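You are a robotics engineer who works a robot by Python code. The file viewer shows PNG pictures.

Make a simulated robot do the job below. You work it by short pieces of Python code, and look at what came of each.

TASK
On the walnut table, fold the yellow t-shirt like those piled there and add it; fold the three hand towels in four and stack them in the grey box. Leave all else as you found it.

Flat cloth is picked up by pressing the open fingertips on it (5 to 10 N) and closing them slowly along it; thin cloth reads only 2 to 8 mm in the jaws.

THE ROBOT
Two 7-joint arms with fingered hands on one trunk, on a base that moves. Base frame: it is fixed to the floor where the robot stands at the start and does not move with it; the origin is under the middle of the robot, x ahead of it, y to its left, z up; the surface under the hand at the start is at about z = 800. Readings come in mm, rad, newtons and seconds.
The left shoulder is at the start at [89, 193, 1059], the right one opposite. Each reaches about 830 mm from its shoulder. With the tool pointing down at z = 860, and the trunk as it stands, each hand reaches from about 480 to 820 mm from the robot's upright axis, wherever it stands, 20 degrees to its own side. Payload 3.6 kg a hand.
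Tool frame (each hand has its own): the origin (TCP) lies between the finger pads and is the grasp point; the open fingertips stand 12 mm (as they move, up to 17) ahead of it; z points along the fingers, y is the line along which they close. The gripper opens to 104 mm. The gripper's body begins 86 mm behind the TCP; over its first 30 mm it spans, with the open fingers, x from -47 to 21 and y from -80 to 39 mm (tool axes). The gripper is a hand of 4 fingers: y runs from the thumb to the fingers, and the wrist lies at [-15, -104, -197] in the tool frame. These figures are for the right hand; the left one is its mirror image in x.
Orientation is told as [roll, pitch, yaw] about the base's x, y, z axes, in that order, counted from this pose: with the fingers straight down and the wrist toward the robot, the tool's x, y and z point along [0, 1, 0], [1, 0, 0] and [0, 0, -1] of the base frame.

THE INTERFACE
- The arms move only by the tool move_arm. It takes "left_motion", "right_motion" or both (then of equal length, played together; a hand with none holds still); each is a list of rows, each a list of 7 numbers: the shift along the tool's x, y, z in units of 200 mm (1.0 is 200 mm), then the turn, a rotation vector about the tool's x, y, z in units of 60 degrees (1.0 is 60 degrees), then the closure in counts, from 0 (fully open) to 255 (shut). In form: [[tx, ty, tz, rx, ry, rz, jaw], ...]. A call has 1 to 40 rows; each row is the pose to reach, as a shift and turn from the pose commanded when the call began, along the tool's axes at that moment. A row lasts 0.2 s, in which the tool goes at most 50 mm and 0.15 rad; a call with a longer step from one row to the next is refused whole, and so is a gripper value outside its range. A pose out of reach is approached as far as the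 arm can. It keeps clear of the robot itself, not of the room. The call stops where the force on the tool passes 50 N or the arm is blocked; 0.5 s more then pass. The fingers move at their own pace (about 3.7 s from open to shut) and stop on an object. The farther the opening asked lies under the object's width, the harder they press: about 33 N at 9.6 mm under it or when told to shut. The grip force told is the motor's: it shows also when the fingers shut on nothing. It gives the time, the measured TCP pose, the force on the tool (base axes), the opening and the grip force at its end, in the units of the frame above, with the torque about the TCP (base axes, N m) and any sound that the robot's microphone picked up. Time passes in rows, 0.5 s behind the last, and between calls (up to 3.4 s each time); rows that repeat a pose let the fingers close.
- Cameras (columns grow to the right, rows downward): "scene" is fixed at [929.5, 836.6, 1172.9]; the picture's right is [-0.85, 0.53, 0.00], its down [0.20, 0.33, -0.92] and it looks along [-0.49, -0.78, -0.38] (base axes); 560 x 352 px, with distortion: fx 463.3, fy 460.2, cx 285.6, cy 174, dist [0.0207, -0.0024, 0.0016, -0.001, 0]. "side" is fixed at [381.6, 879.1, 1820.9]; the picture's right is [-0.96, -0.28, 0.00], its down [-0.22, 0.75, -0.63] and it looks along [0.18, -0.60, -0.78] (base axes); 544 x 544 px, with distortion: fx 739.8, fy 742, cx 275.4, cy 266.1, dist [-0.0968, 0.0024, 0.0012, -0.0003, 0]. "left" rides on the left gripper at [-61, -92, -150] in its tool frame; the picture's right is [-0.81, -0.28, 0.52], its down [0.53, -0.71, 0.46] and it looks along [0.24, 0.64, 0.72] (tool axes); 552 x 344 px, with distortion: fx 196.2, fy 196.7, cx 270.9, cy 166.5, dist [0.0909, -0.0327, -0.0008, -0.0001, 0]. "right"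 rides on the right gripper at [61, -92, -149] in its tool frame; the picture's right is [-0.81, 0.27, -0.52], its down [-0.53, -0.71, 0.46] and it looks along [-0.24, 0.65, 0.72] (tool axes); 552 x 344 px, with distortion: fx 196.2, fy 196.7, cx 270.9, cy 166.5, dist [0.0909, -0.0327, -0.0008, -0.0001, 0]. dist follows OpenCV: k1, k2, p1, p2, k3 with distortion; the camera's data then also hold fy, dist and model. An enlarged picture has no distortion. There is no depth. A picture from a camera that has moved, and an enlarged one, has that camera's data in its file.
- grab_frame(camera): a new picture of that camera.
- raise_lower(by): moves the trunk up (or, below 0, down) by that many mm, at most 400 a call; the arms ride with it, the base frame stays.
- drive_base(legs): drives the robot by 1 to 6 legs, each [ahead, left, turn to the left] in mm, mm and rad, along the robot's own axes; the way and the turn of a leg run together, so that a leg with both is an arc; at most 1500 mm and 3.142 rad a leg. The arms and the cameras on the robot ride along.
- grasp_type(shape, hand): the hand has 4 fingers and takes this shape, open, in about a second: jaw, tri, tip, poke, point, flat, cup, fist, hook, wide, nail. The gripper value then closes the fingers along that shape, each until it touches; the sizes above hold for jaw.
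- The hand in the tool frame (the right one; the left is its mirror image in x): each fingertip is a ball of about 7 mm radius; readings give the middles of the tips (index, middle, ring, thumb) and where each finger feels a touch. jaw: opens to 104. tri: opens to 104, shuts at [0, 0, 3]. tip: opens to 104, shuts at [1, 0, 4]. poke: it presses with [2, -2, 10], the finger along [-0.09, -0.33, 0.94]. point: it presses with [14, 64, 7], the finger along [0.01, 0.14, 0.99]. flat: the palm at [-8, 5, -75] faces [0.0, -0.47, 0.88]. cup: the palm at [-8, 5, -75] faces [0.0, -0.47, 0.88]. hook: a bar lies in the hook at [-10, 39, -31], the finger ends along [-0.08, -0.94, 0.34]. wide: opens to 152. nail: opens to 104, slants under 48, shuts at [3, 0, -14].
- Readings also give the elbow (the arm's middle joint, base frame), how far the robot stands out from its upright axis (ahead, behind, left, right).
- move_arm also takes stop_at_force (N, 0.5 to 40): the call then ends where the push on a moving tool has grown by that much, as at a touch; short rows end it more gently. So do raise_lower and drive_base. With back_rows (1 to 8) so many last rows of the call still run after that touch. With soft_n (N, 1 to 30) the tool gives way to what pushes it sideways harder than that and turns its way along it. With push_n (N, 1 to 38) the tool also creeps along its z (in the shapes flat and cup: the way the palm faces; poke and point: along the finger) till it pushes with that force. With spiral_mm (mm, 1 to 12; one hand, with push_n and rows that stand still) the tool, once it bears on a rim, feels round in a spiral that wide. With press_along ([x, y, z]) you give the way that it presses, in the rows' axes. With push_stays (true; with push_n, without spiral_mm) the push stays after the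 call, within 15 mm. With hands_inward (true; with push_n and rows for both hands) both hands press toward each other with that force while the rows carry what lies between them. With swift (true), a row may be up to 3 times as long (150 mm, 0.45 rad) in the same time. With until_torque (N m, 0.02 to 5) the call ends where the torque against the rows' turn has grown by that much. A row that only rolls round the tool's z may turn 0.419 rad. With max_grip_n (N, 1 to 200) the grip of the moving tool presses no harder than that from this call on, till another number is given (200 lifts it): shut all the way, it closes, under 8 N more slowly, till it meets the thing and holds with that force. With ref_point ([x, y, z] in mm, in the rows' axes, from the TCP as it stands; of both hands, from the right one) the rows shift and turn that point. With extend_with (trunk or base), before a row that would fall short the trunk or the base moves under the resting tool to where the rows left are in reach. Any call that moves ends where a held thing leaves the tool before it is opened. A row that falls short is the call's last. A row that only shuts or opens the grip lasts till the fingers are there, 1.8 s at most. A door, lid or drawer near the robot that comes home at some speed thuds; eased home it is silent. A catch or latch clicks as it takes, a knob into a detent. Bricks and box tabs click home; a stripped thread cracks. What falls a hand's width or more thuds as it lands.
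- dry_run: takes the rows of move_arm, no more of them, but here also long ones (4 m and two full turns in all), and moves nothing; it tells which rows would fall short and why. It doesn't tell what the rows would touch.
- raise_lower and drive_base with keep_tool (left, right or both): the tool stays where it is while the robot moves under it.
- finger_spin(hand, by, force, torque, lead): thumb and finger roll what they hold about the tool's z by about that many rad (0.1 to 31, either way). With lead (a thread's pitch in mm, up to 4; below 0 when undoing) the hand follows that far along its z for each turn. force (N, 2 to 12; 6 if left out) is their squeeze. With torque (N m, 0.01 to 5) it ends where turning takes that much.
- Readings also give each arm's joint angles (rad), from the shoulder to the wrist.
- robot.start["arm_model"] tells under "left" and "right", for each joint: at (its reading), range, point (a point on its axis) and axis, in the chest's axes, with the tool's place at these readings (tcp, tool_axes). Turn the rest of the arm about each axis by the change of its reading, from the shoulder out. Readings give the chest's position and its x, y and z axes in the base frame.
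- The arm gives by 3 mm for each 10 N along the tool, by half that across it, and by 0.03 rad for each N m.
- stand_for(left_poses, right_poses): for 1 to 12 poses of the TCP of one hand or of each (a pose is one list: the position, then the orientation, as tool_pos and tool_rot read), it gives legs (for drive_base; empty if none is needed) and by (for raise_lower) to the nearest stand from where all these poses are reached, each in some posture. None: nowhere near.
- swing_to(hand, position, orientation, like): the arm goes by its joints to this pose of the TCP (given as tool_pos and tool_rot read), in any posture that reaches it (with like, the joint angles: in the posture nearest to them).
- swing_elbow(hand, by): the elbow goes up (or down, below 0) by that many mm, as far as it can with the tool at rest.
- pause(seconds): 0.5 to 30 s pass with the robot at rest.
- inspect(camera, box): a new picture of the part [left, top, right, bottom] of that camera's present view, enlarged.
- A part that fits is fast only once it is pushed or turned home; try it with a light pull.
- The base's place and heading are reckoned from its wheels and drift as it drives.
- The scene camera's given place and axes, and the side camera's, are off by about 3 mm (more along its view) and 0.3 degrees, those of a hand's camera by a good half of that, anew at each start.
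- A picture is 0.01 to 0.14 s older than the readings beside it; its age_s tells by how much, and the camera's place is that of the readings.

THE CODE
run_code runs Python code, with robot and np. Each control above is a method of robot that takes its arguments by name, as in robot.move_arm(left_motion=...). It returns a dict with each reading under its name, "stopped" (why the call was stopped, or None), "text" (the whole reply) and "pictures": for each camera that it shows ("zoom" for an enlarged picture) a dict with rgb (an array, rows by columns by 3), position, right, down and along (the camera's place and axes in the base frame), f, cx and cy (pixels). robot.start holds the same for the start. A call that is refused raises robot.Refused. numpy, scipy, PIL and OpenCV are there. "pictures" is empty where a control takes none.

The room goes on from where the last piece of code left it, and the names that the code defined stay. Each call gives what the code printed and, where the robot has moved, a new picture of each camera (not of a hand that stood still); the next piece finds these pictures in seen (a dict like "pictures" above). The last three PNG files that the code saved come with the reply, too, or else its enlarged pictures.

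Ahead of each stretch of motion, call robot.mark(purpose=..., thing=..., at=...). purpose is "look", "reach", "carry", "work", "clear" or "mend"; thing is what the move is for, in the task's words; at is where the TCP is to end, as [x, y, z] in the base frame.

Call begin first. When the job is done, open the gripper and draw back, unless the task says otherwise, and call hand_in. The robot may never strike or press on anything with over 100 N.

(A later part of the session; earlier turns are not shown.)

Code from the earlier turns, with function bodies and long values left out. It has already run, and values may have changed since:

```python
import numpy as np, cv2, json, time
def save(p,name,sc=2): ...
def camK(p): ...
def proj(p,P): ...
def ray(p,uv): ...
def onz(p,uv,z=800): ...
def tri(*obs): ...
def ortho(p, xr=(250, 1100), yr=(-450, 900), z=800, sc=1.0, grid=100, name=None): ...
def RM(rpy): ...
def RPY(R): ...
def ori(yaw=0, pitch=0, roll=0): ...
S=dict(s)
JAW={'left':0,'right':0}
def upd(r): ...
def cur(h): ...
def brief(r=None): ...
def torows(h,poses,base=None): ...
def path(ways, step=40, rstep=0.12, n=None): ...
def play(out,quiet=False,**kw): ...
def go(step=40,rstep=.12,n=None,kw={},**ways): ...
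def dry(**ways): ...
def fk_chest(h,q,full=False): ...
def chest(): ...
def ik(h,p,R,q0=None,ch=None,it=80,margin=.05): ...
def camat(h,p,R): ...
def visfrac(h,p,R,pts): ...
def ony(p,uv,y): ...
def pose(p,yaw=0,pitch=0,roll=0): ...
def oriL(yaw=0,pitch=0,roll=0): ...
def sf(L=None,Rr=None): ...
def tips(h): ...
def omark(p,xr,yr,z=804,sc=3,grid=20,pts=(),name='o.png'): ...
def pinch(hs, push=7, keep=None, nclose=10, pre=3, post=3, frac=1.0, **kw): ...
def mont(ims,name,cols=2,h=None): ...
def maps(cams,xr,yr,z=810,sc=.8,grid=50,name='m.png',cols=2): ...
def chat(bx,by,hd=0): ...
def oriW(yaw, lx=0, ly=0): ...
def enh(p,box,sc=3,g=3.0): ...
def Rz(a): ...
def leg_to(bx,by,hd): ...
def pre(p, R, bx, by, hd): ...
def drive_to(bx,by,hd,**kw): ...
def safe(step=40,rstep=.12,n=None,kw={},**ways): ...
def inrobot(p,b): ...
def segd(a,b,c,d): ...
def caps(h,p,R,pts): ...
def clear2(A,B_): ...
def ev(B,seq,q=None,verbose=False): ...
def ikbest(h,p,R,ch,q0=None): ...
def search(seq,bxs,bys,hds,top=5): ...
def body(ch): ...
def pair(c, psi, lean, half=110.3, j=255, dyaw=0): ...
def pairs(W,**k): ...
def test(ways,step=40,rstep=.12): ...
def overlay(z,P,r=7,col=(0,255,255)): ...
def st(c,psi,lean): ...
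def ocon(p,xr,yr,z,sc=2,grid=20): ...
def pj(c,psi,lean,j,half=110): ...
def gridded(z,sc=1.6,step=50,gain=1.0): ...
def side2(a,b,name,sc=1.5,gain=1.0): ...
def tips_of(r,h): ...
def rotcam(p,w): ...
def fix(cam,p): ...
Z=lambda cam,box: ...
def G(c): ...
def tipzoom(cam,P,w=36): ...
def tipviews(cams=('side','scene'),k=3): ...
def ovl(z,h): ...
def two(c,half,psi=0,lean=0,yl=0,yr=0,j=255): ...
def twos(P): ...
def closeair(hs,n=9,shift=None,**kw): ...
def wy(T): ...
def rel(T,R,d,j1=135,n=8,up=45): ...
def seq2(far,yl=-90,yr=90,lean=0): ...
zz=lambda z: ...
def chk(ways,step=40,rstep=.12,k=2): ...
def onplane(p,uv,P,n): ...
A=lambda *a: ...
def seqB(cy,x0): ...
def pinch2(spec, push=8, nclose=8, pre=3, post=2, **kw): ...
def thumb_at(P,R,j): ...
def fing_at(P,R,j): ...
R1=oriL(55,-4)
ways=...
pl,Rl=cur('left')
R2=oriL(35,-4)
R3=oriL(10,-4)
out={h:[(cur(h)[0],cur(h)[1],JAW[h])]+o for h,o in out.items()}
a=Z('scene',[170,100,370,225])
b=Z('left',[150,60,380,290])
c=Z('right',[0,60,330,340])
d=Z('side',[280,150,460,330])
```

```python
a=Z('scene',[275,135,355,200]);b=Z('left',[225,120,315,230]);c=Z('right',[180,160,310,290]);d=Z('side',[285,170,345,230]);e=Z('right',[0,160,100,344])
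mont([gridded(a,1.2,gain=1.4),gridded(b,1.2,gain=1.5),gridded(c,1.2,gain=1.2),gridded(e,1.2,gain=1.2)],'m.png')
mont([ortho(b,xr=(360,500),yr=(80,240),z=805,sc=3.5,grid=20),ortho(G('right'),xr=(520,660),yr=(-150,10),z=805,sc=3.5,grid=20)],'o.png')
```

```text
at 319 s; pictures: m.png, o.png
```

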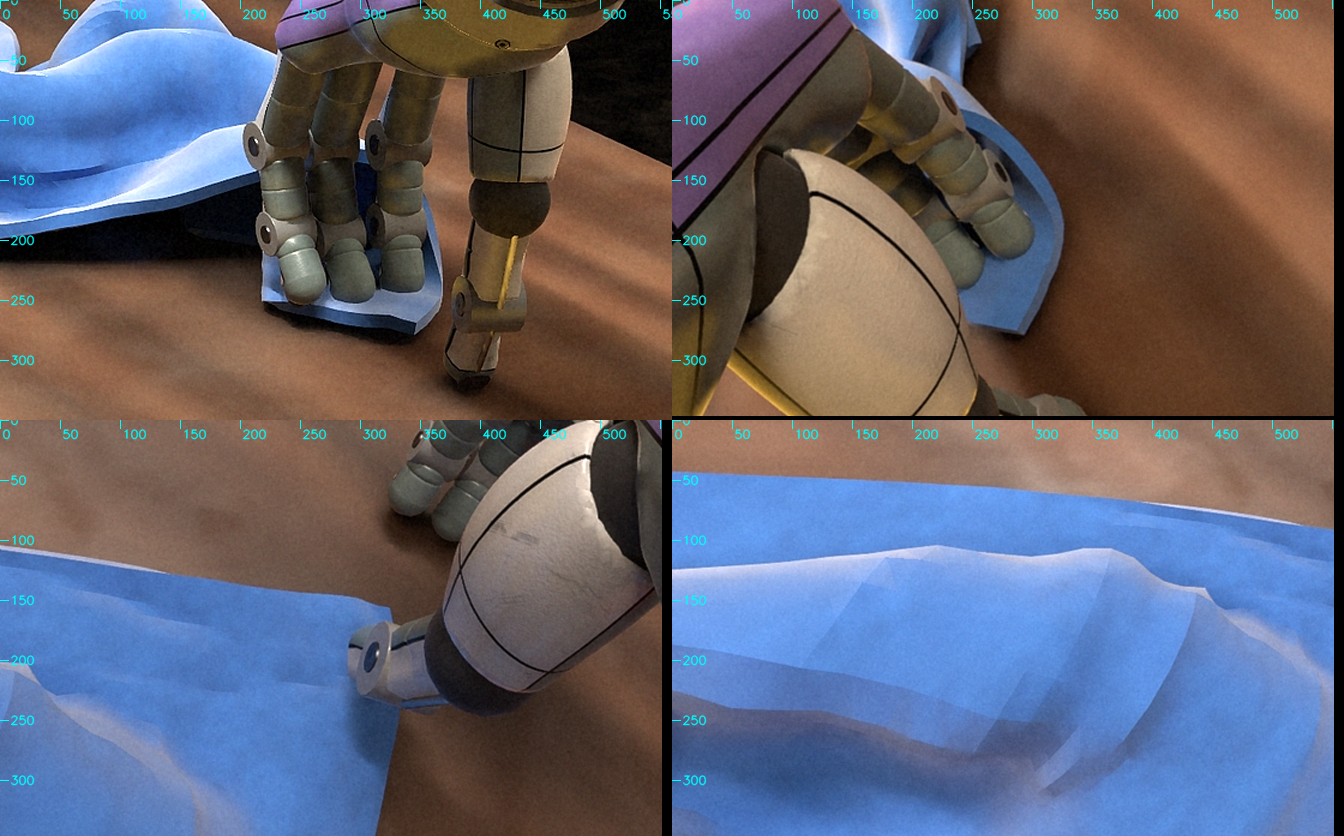

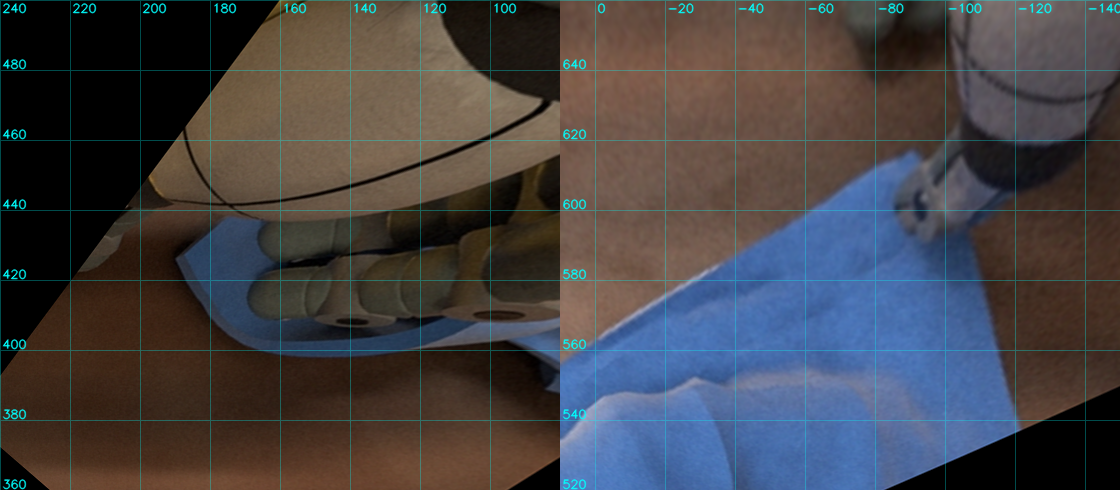

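```python
RB2=oriL(-100,-7);RB3=oriL(15,5)
pl=cur('left')[0];pr,Rr_=cur('right')
tl=fing_at((423,146,814.5),RB2,158);tr=thumb_at((567,-80,814),RB3,163)
robot.mark(purpose='reach',thing='blue hand towel',at=list(tl))
ways=dict(left=[(pl+[0,-3,10],oriL(-100,-4),158),(tl+[0,2,7],RB2,158),(tl,RB2,158)],right=[(pr+[-4,1,11],Rr_,164),(tr+[3,-1,9],RB3,163),(tr,RB3,163)])
r=safe(step=10,**ways);brief();print(np.round(tips('left')),np.round(tips('right')))
a=Z('scene',[275,135,355,200]);b=Z('left',[215,130,335,270]);c=Z('right',[180,150,320,290])
mont([gridded(a,1.2,gain=1.4),gridded(b,1.2,gain=1.5),gridded(c,1.2,gain=1.2)],'m.png')
mont([ortho(b,xr=(360,500),yr=(80,240),z=805,sc=3.5,grid=20),ortho(G('right'),xr=(520,660),yr=(-150,10),z=805,sc=3.5,grid=20)],'o.png')
```

```text
t 320.6 stopped None base [-100.5, -9.5, -0.007] trunk [-291.0, 245.0]
  left [428.1, 173.6, 814.8] [-0.3, -6.7, -100.0] F [-0.8, 1.3, 5.4] w 40.0 g 0.1 elb [196.0, 389.0, 954.0]
  right [593.2, -73.0, 814.0] [0.0, 4.8, 15.1] F [0.9, -0.1, 3.8] w 38.6 g 0.0 elb [286.0, -290.0, 1037.0]
[[418. 150. 814.]
 [434. 145. 815.]
 [451. 142. 818.]
 [433. 200. 808.]] [[616. -60. 808.]
 [620. -77. 808.]
 [625. -93. 812.]
 [568. -80. 813.]]
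at 321 s; pictures: scene, right, left, side, m.png, o.png
```

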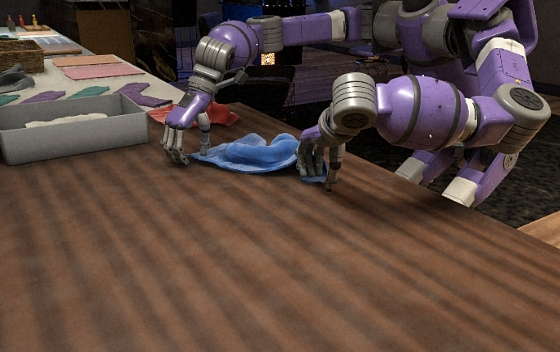

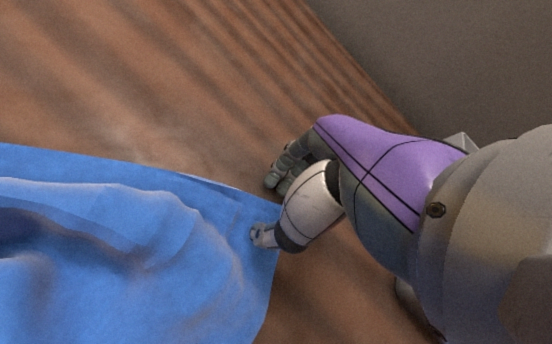

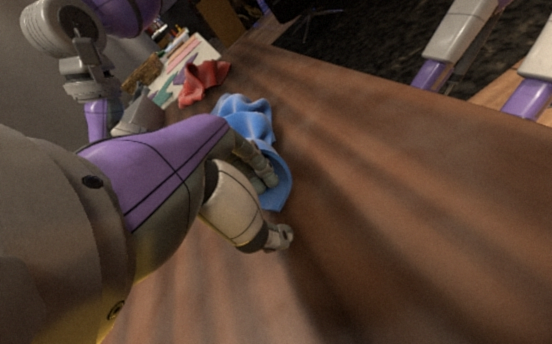

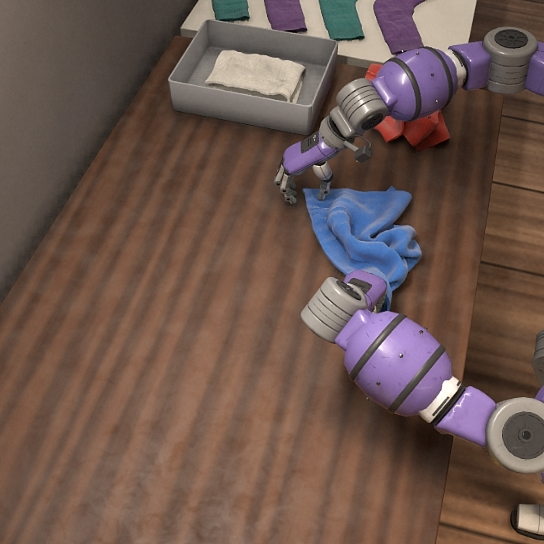

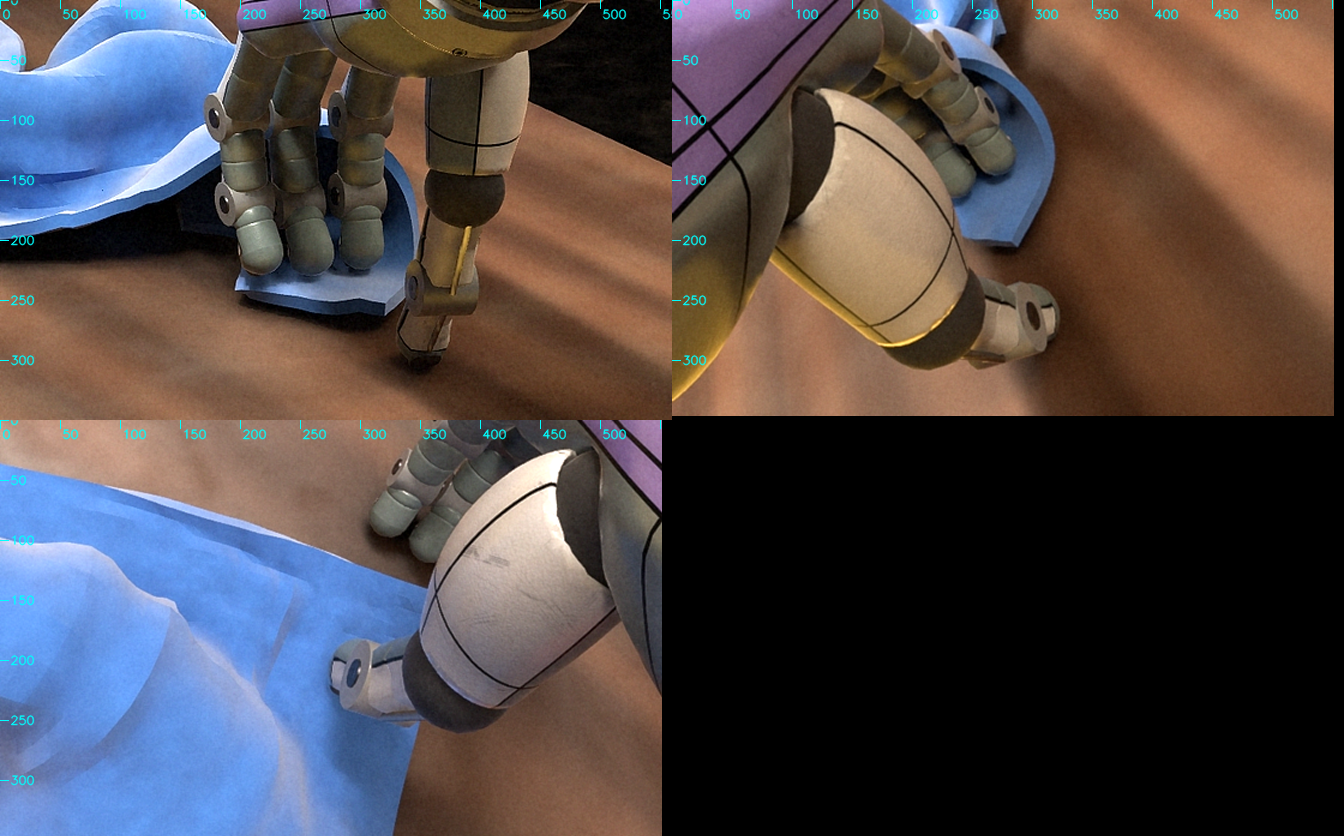

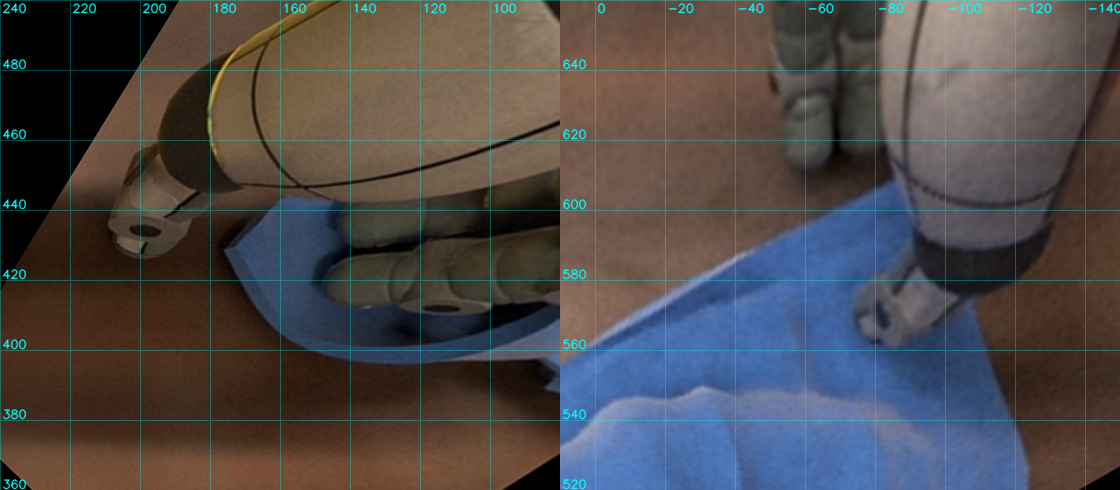

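```python
robot.mark(purpose='reach',thing='blue hand towel',at=[582,-76,812])
r=pinch2({'right':(-.8,3)},push=7,nclose=8,pre=1,post=2,max_grip_n=15)
robot.mark(purpose='mend',thing='blue hand towel',at=[403,155,815])
Rm=oriL(-60,-5);RB2=oriL(-20,-6)
ways=dict(left=[(fing_at((426,150,821),oriL(-92,-6),158),oriL(-92,-6),158),(fing_at((427,150,822),Rm,158),Rm,158),(fing_at((428,147,821),oriL(-26,-6),158),oriL(-26,-6),158),(fing_at((428,146,814),RB2,158),RB2,158)])
r=safe(step=10,**ways);brief();print(np.round(tips('left')),np.round(tips('right')))
a=Z('scene',[275,135,355,200]);b=Z('left',[215,130,365,280]);c=Z('right',[180,150,320,290])
mont([gridded(a,1.2,gain=1.4),gridded(b,1.2,gain=1.5),gridded(c,1.2,gain=1.2)],'m.png')
mont([ortho(b,xr=(360,500),yr=(80,240),z=805,sc=3.5,grid=20)],'o.png',1)
```

```text
t 323.2 stopped None base [-100.5, -9.5, -0.007] trunk [-291.0, 245.0]
  left [428.0, 173.7, 814.7] [-0.2, -6.5, -100.0] F [-0.3, 1.4, 5.3] w 39.6 g 0.1 elb [196.0, 389.0, 954.0]
  right [580.9, -76.8, 812.7] [0.2, 7.1, 15.0] F [2.6, -0.1, 7.7] w 9.7 g 15.3 elb [285.0, -295.0, 1037.0]
t 326.2 stopped None base [-100.5, -9.5, -0.007] trunk [-291.0, 245.0]
  left [402.6, 155.4, 815.0] [-0.2, -6.4, -19.7] F [-0.8, 1.4, 5.6] w 40.2 g 0.0 elb [121.0, 441.0, 948.0]
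  right [580.8, -76.3, 812.7] [0.2, 7.1, 15.1] F [2.9, 0.0, 7.4] w 9.0 g 14.9 elb [285.0, -295.0, 1036.0]
[[425. 141. 814.]
 [432. 156. 815.]
 [438. 173. 818.]
 [378. 167. 809.]] [[ 589.  -68.  808.]
 [ 594.  -84.  807.]
 [ 595. -102.  811.]
 [ 577.  -75.  813.]]
at 326 s; pictures: scene, right, left, side, m.png, o.png
```

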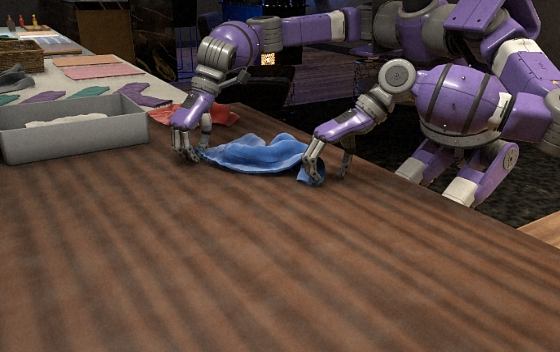

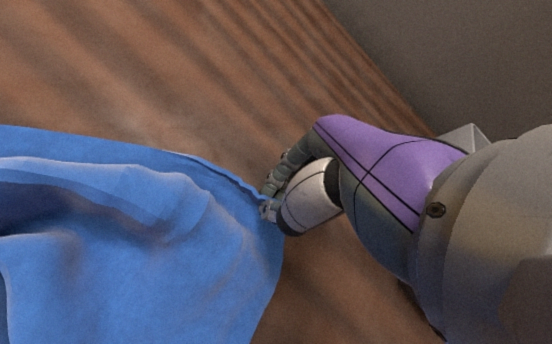

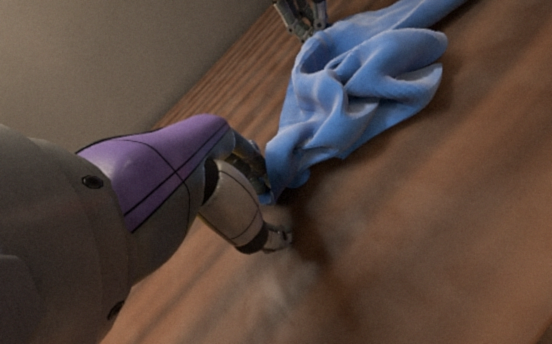

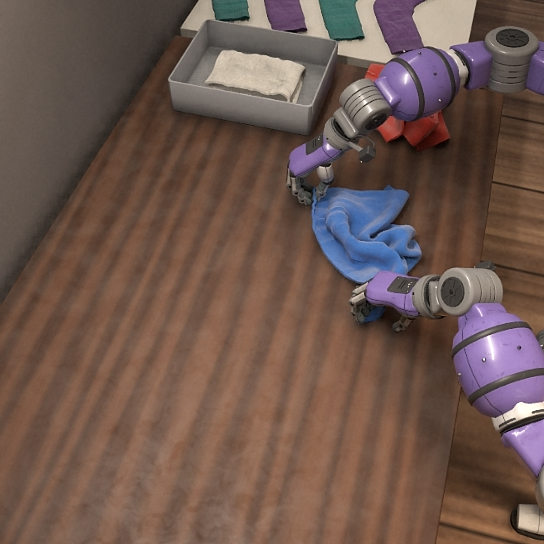

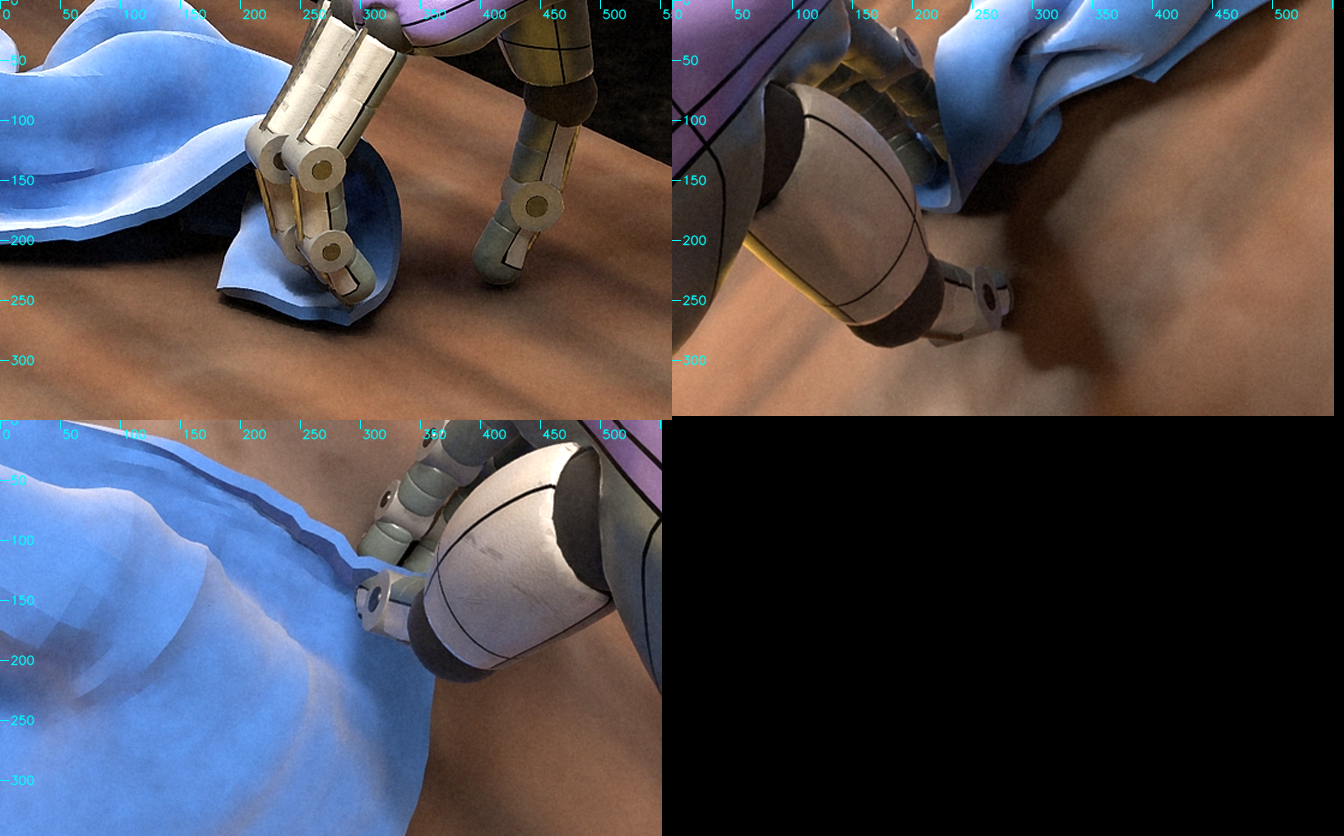

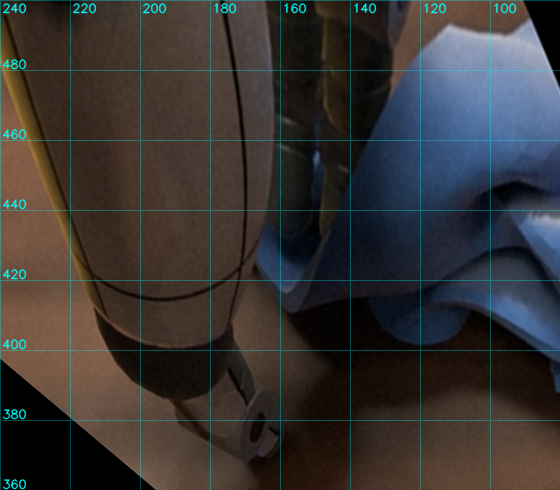

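```python
def dense(P,n=25):
    P=np.array(P,float);return np.vstack([np.linspace(P[i],P[i+1],n,endpoint=False) for i in range(len(P)-1)]+[P[-1:]])
def match(pa,ptsa,pb,polyb):
    D=dense(polyb,12);res=[]
    for uv in ptsa:
        c=[tri((pa,uv),(pb,q)) for q in D];k=int(np.argmin([e[0] for X,e in c]));res.append(c[k][0]);print(uv,np.round(c[k][0]),round(c[k][1][0],1),np.round(D[k]))
    return res
b=Z('left',[240,130,310,220]);d=Z('side',[345,270,405,330])
mont([gridded(b,1.3,gain=1.8),gridded(d,1.0,gain=1.3)],'m.png')
```

```text
at 326 s; pictures: m.png
```

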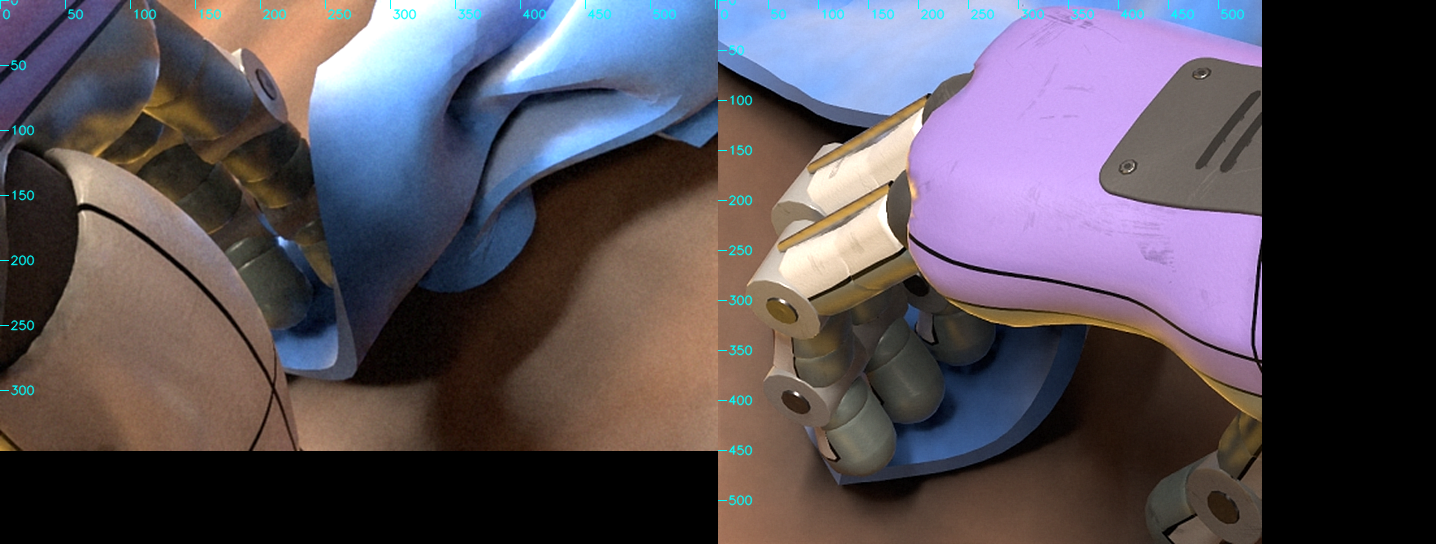

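```python
_=match(a,[(290,266),(313,243),(326,218),(331,190),(326,160),(312,135),(297,121)],b,[(215,285),(250,287),(268,283),(264,250),(256,200),(244,150),(237,100),(243,52),(280,20)])
print(np.round(tips('left')))
```

```text
(290, 266) [429. 155. 793.] 0.0 [265. 261.]
(313, 243) [420. 155. 801.] 0.1 [267. 272.]
(326, 218) [413. 154. 809.] 0.0 [266. 269.]
(331, 190) [409. 150. 818.] 0.0 [264. 253.]
(326, 160) [407. 145. 828.] 0.0 [259. 221.]
(312, 135) [410. 139. 837.] 0.0 [251. 179.]
(297, 121) [414. 135. 842.] 0.0 [243. 146.]
[[425. 141. 814.]
 [432. 156. 815.]
 [438. 173. 818.]
 [378. 167. 809.]]
at 326 s; pictures: none, as the robot has not moved
```

```python
Rw=oriW(-15,2,-20)
tl=fing_at((423,133,817),Rw,158)
print(np.round(tl),np.round(tl+np.array(S['left_fingertips'])@Rw.T))
robot.mark(purpose='reach',thing='blue hand towel',at=list(tl))
r=safe(step=8,rstep=.09,left=[(tl+[0,6,2],oriW(-17,4,-12),158),(tl,Rw,158)]);brief();print(np.round(tips('left')))
a=Z('scene',[275,135,355,200]);b=Z('left',[225,130,325,260]);d=Z('side',[345,270,405,330])
mont([gridded(a,1.2,gain=1.4),gridded(b,1.2,gain=1.7),gridded(d,1.0,gain=1.3)],'m.png')
```

```text
[397. 141. 817.] [[419. 128. 819.]
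 [426. 143. 814.]
 [431. 160. 811.]
 [370. 148. 810.]]
t 327.5 stopped None base [-100.5, -9.5, -0.007] trunk [-291.0, 245.0]
  left [396.1, 141.1, 815.9] [-18.8, -6.7, -13.9] F [0.1, 0.3, 1.7] w 40.7 g 0.1 elb [96.0, 456.0, 956.0]
  right [580.9, -76.3, 812.6] [0.3, 7.1, 15.1] F [2.5, 0.0, 8.2] w 9.0 g 14.2 elb [285.0, -295.0, 1036.0]
[[421. 127. 817.]
 [425. 143. 813.]
 [430. 160. 810.]
 [369. 147. 810.]]
at 327 s; pictures: scene, left, side, m.png
```

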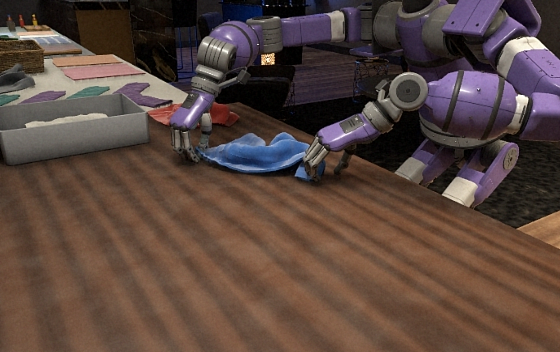

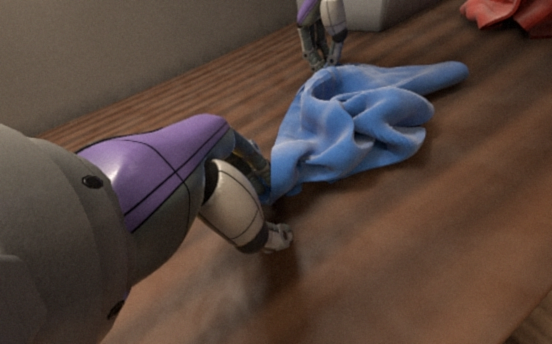

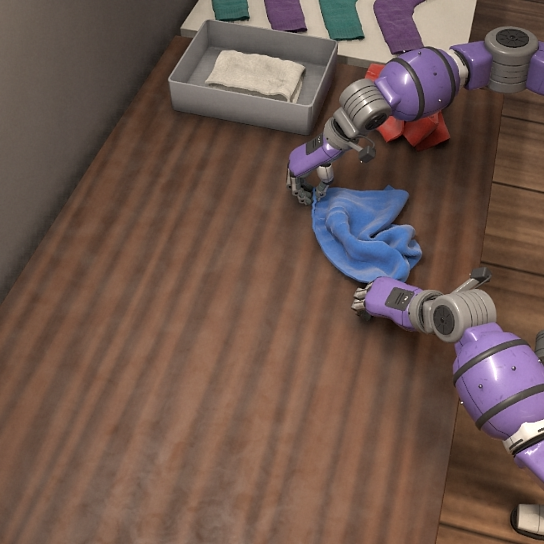

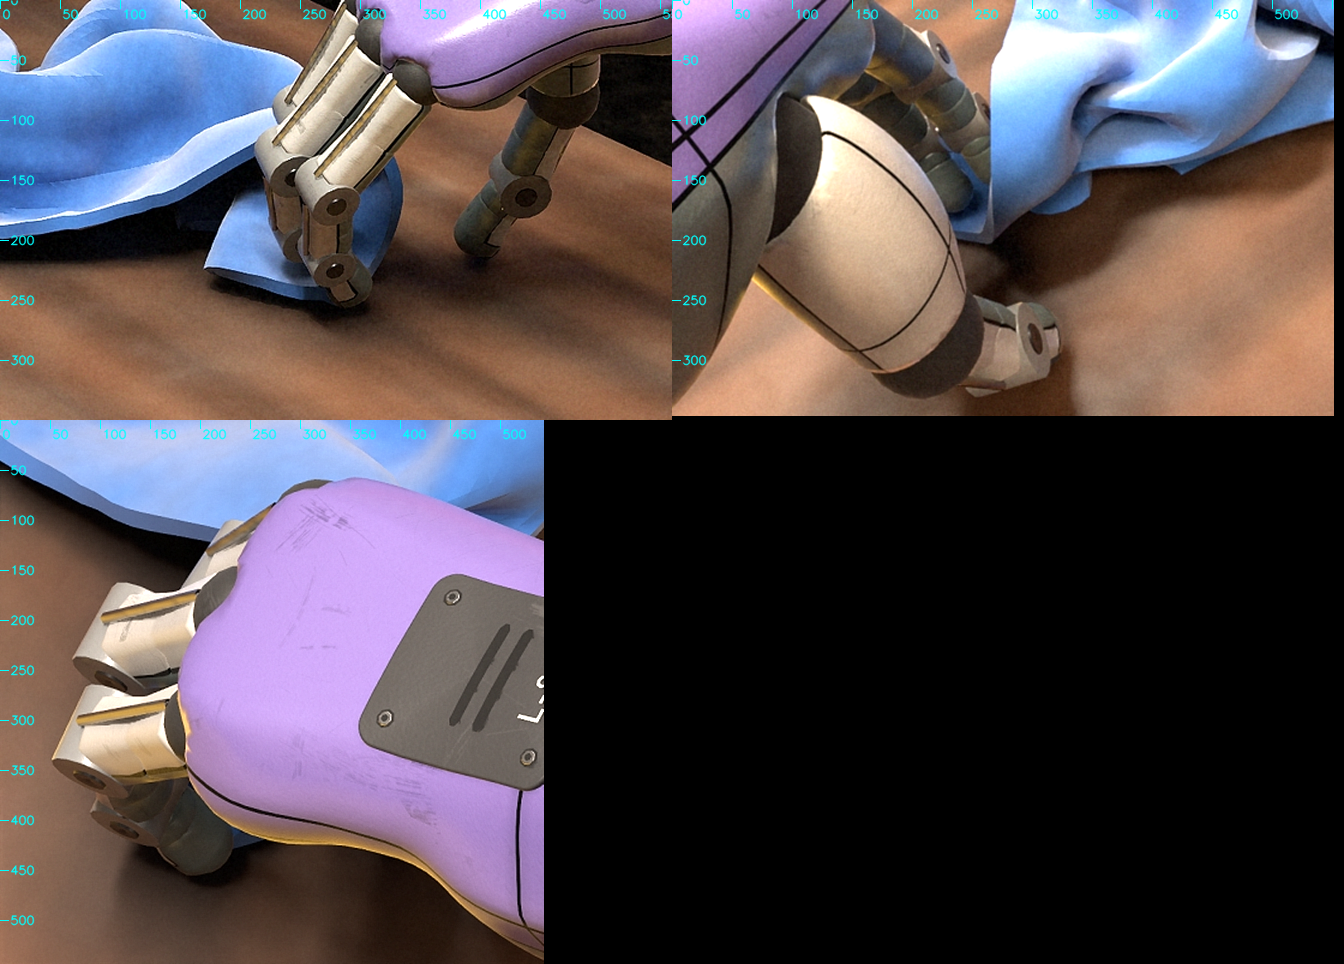

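```python
robot.mark(purpose='reach',thing='blue hand towel',at=[411,134,817])
r=closeair(['left'],n=8,shift={'left':[15,-7,1]},max_grip_n=22);brief();print(np.round(tips('left')))
a=Z('scene',[275,135,355,200]);b=Z('left',[215,140,335,270])
mont([gridded(a,1.2,gain=1.4),gridded(b,1.2,gain=1.7)],'m.png')
```

```text
t 329.9 stopped None base [-100.5, -9.5, -0.007] trunk [-291.0, 245.0]
  left [411.9, 133.4, 818.0] [-18.6, -6.9, -14.0] F [1.0, -0.4, 5.1] w 0.0 g 21.0 elb [111.0, 446.0, 947.0]
  right [580.9, -76.3, 812.6] [0.3, 7.1, 15.1] F [2.8, 0.1, 7.9] w 9.0 g 14.9 elb [285.0, -295.0, 1036.0]
[[414. 126. 816.]
 [417. 141. 812.]
 [418. 158. 810.]
 [403. 135. 812.]]
at 330 s; pictures: scene, left, side, m.png
```

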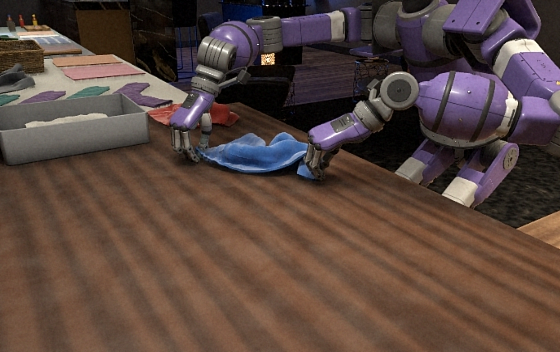

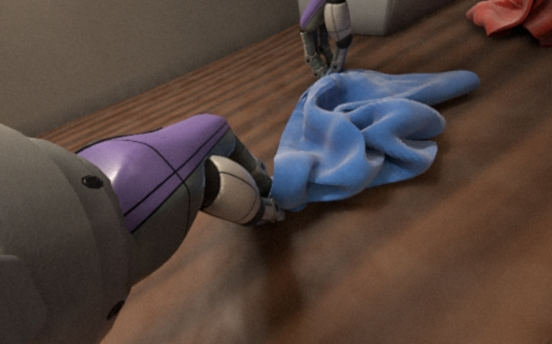

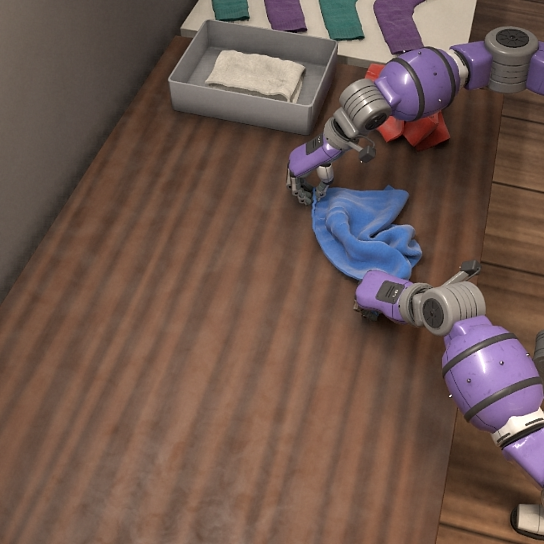

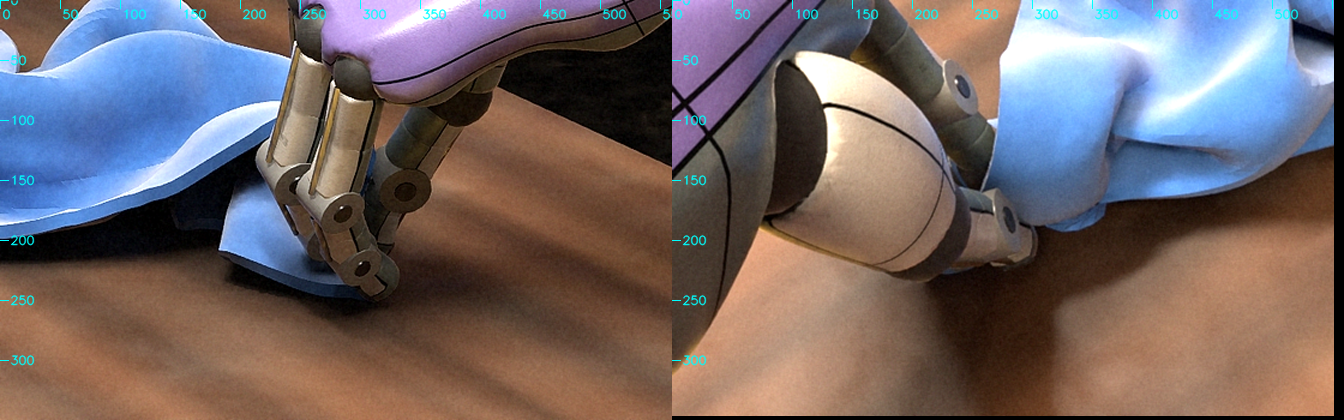

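```python
print(r['text'][:900])
b=Z('left',[245,165,305,235]);a=Z('scene',[292,150,340,190]);d=Z('side',[345,270,405,330])
mont([gridded(a,1.2,gain=1.8),gridded(b,1.2,gain=1.7)],'m.png')
```

```text
time: 329.9
left_tool_pos: [411.9, 133.4, 818.0]
left_tool_rot: [-0.325, -0.121, -0.244]
left_wrist_force: [1.0, -0.4, 5.1]
left_mean force: [1.09, -0.08, 4.84]
left_wrist_torque: [0.11, -0.09, 0.0]
left_gripper_width: 0.0
left_gripper_force: 21.0
left_shape: jaw
left_fingertips: [[-5.9, 3.3, 4.9], [10.6, 2.2, 3.4], [26.7, -1.2, -0.7], [1.1, -9.4, 4.9]]
left_joint angles: [1.279, 1.082, -0.782, 2.164, 0.96, -0.958, 0.815]
left_elbow: [111.0, 446.0, 947.0]
right_tool_pos: [580.9, -76.3, 812.6]
right_tool_rot: [0.005, 0.124, 0.264]
right_wrist_force: [2.8, 0.1, 7.9]
right_mean force: [2.6, 0.11, 7.84]
right_wrist_torque: [0.07, -0.01, -0.01]
right_gripper_width: 9.0
right_gripper_force: 14.9
right_shape: jaw
right_fingertips: [[5.6, 10.8, 3.3], [-11.5, 11.7, 4.3], [-28.7, 6.6, 0.4], [2.0, -3.8, 0.0]]
right_touch: [[10.1, 11.3, 11.3], [-7.7, 9.7, 12.4], -, -]
right_joint angles: [2.084, 0.3
at 330 s; pictures: m.png
```

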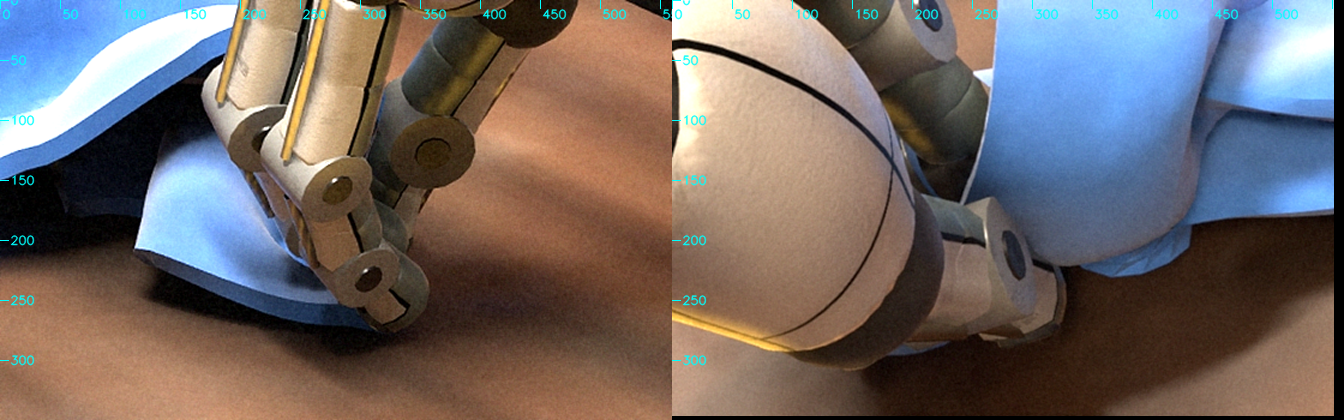

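```python
robot.mark(purpose='mend',thing='blue hand towel',at=[455,150,895])
r=safe(step=16,left=[((416,134,850),Rw,255),((455,148,895),oriW(-15,2,-14),255)]);brief()
a=Z('scene',[215,100,355,200]);b=Z('left',[195,90,375,280]);d=Z('side',[300,180,440,330])
mont([gridded(a,1.2,gain=1.4),gridded(b,1.2,gain=1.5),gridded(d,1.0,gain=1.3)],'m.png')
```

```text
t 332.1 stopped None base [-100.5, -9.5, -0.007] trunk [-291.0, 245.0]
  left [453.8, 148.6, 893.0] [-13.6, -5.4, -14.4] F [-0.4, -0.3, -0.4] w 0.0 g 21.6 elb [159.0, 428.0, 968.0]
  right [580.9, -76.2, 812.6] [0.2, 7.1, 15.1] F [2.6, -0.4, 7.9] w 9.0 g 15.4 elb [285.0, -295.0, 1036.0]
at 332 s; pictures: scene, left, side, m.png
```

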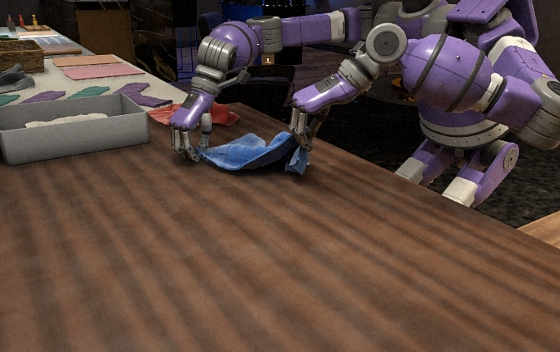

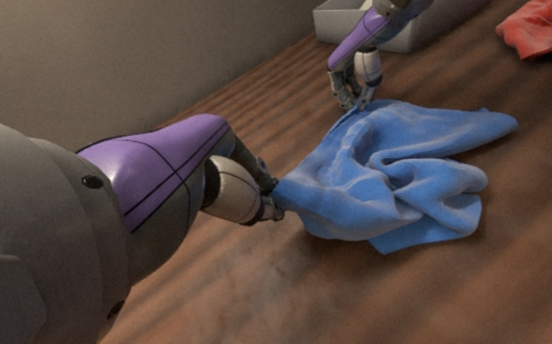

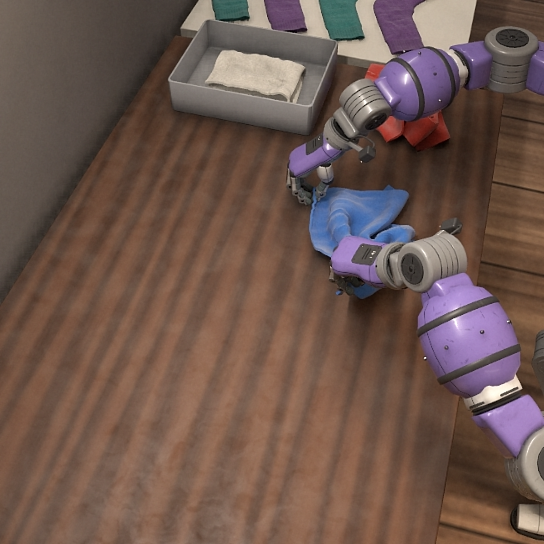

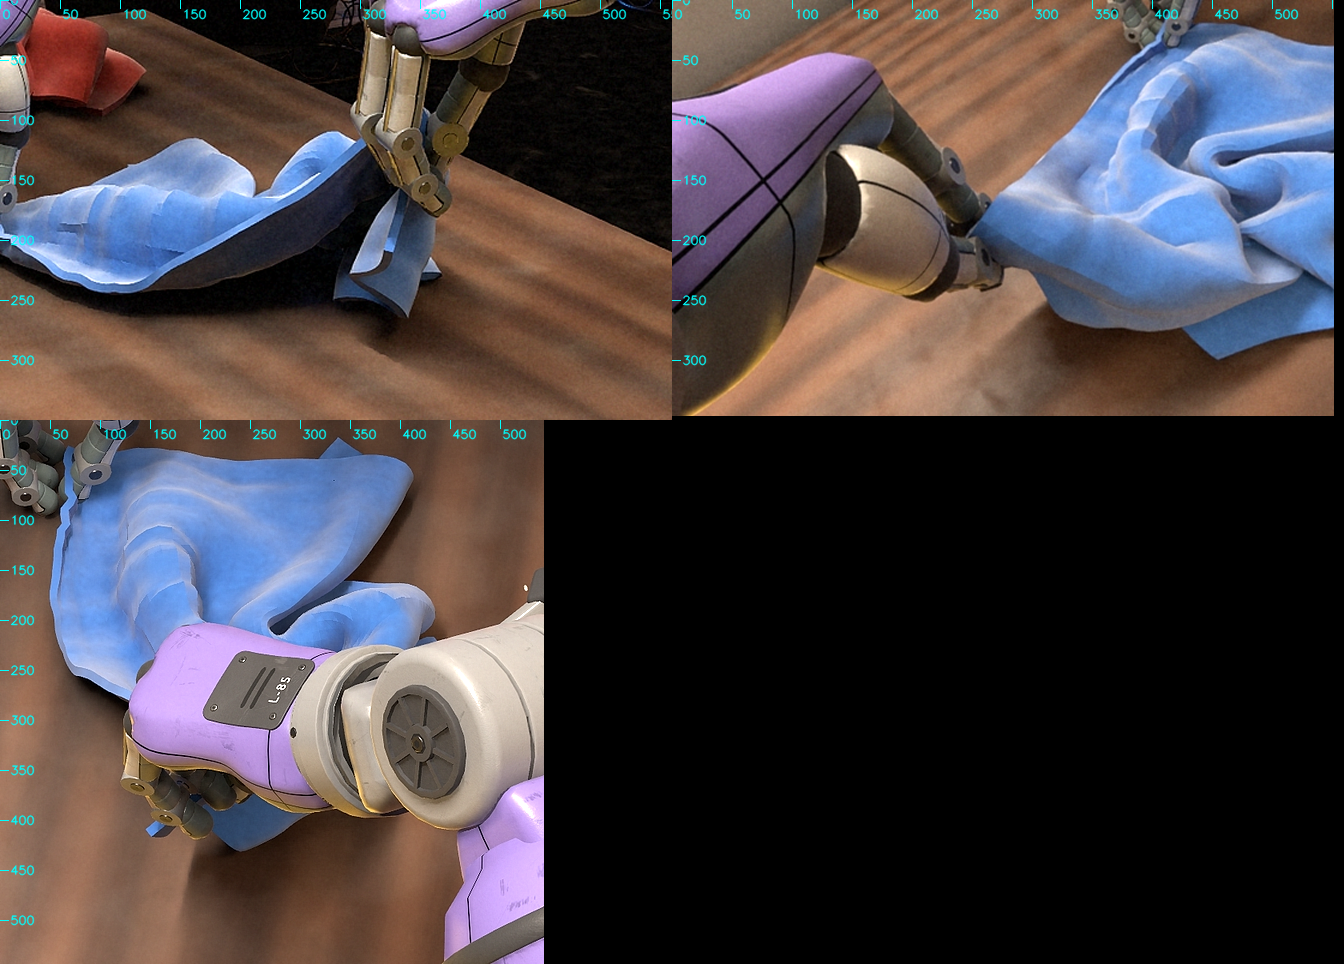

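```python
robot.mark(purpose='work',thing='blue hand towel',at=[520,150,1125])
ways=dict(left=[((480,160,990),oriW(-10,0,0),255),((520,155,1125),oriW(0,0,10),255)],right=[((560,-105,950),oriL(10,5),255),((520,-145,1125),oriL(0,0),255)])
print(chk(ways,30))
r=safe(step=30,**ways);brief()
a=Z('scene',[120,0,400,180]);b=G('left');c=G('right');d=Z('side',[240,20,480,280])
mont([gridded(a,1.2,gain=1.4),gridded(d,1.0,gain=1.3)],'m.png')
```

```text
(12, (1, 98, 909), 'every row is in reach\nleft fingertips at the last pose, as now bent (base frame): [[526.0, 146.0, 1117.0], [518.0, 163.0, 1124.0], [520.0, 181.0, 1129.0], [515.0, 155.0, 1120.0]]\nright fingertips at the last pose, as now bent (base frame): [[532.0, -137.0, 1118.0], [532.0, -154.0, 1117.0], [527.0, -171.0, 1122.0], [517.0, -141.0, 1121.0]]')
t 335.4 stopped None base [-100.5, -9.5, -0.007] trunk [-291.0, 245.0]
  left [520.5, 153.5, 1123.7] [10.3, 0.0, 0.1] F [-0.4, 0.0, -0.4] w 0.0 g 22.5 elb [263.0, 308.0, 1148.0]
  right [521.9, -143.7, 1121.4] [-0.6, 0.5, 0.1] F [0.0, 0.1, -0.3] w 9.0 g 15.0 elb [241.0, -340.0, 1183.0]
at 337 s; pictures: scene, right, left, side, m.png
```

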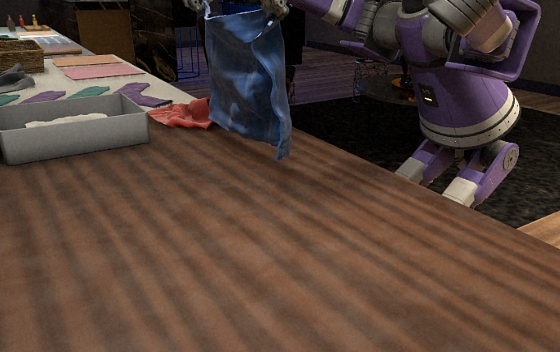

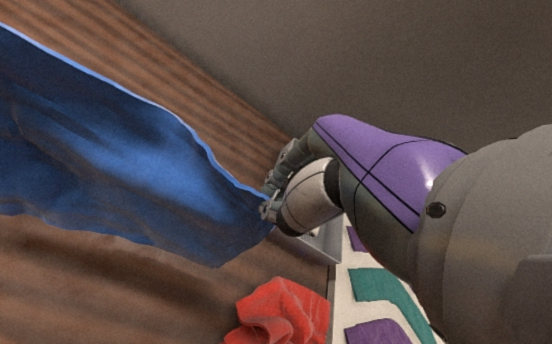

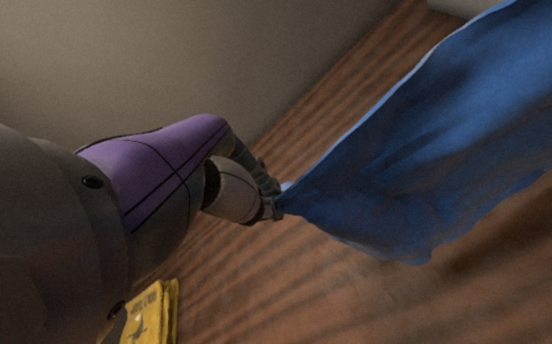

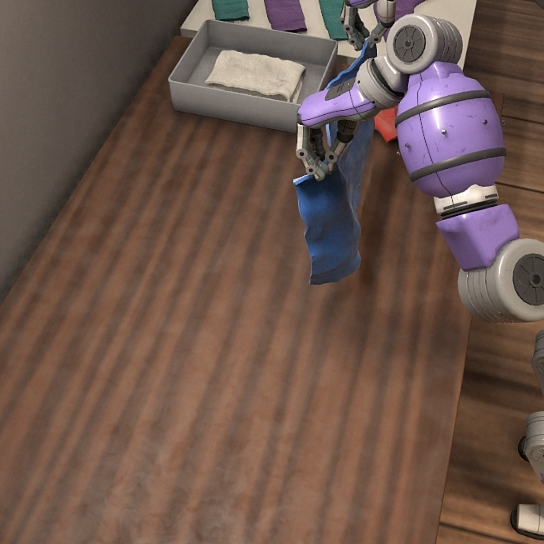

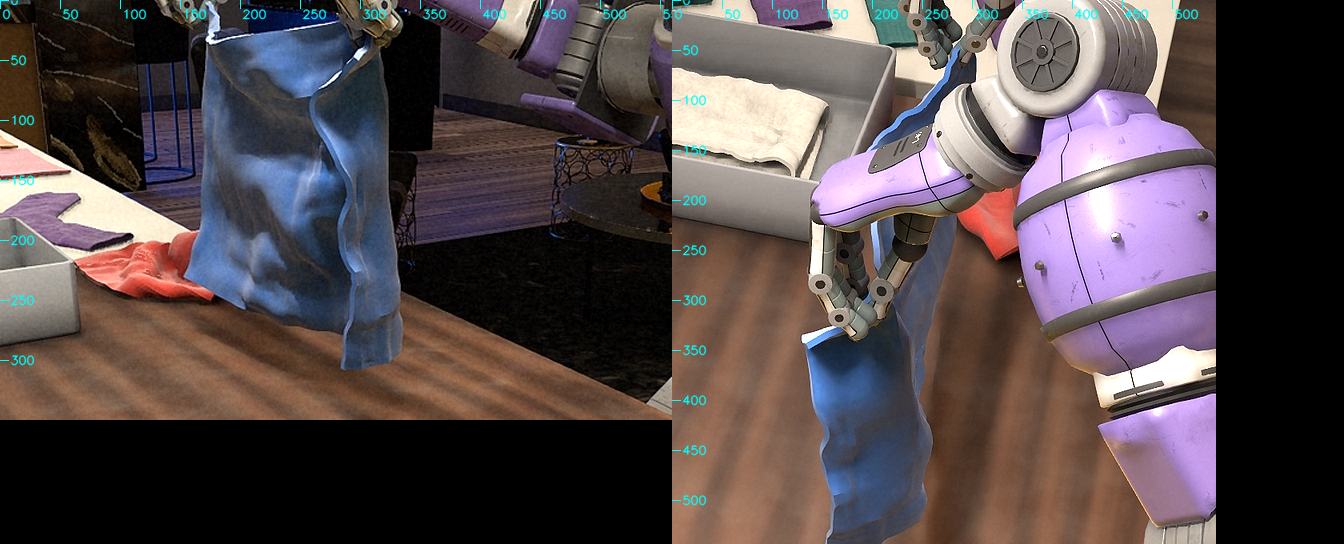

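```python
a=Z('scene',[150,0,350,165]);d=Z('side',[265,150,405,290]);b=Z('left',[250,60,552,290]);c=Z('right',[0,10,300,290])
mont([gridded(a,1.3,gain=1.7),gridded(d,1.1,gain=1.5),gridded(b,1.3,gain=1.7),gridded(c,1.3,gain=1.7)],'m.png')
```

```text
at 341 s; pictures: m.png
```

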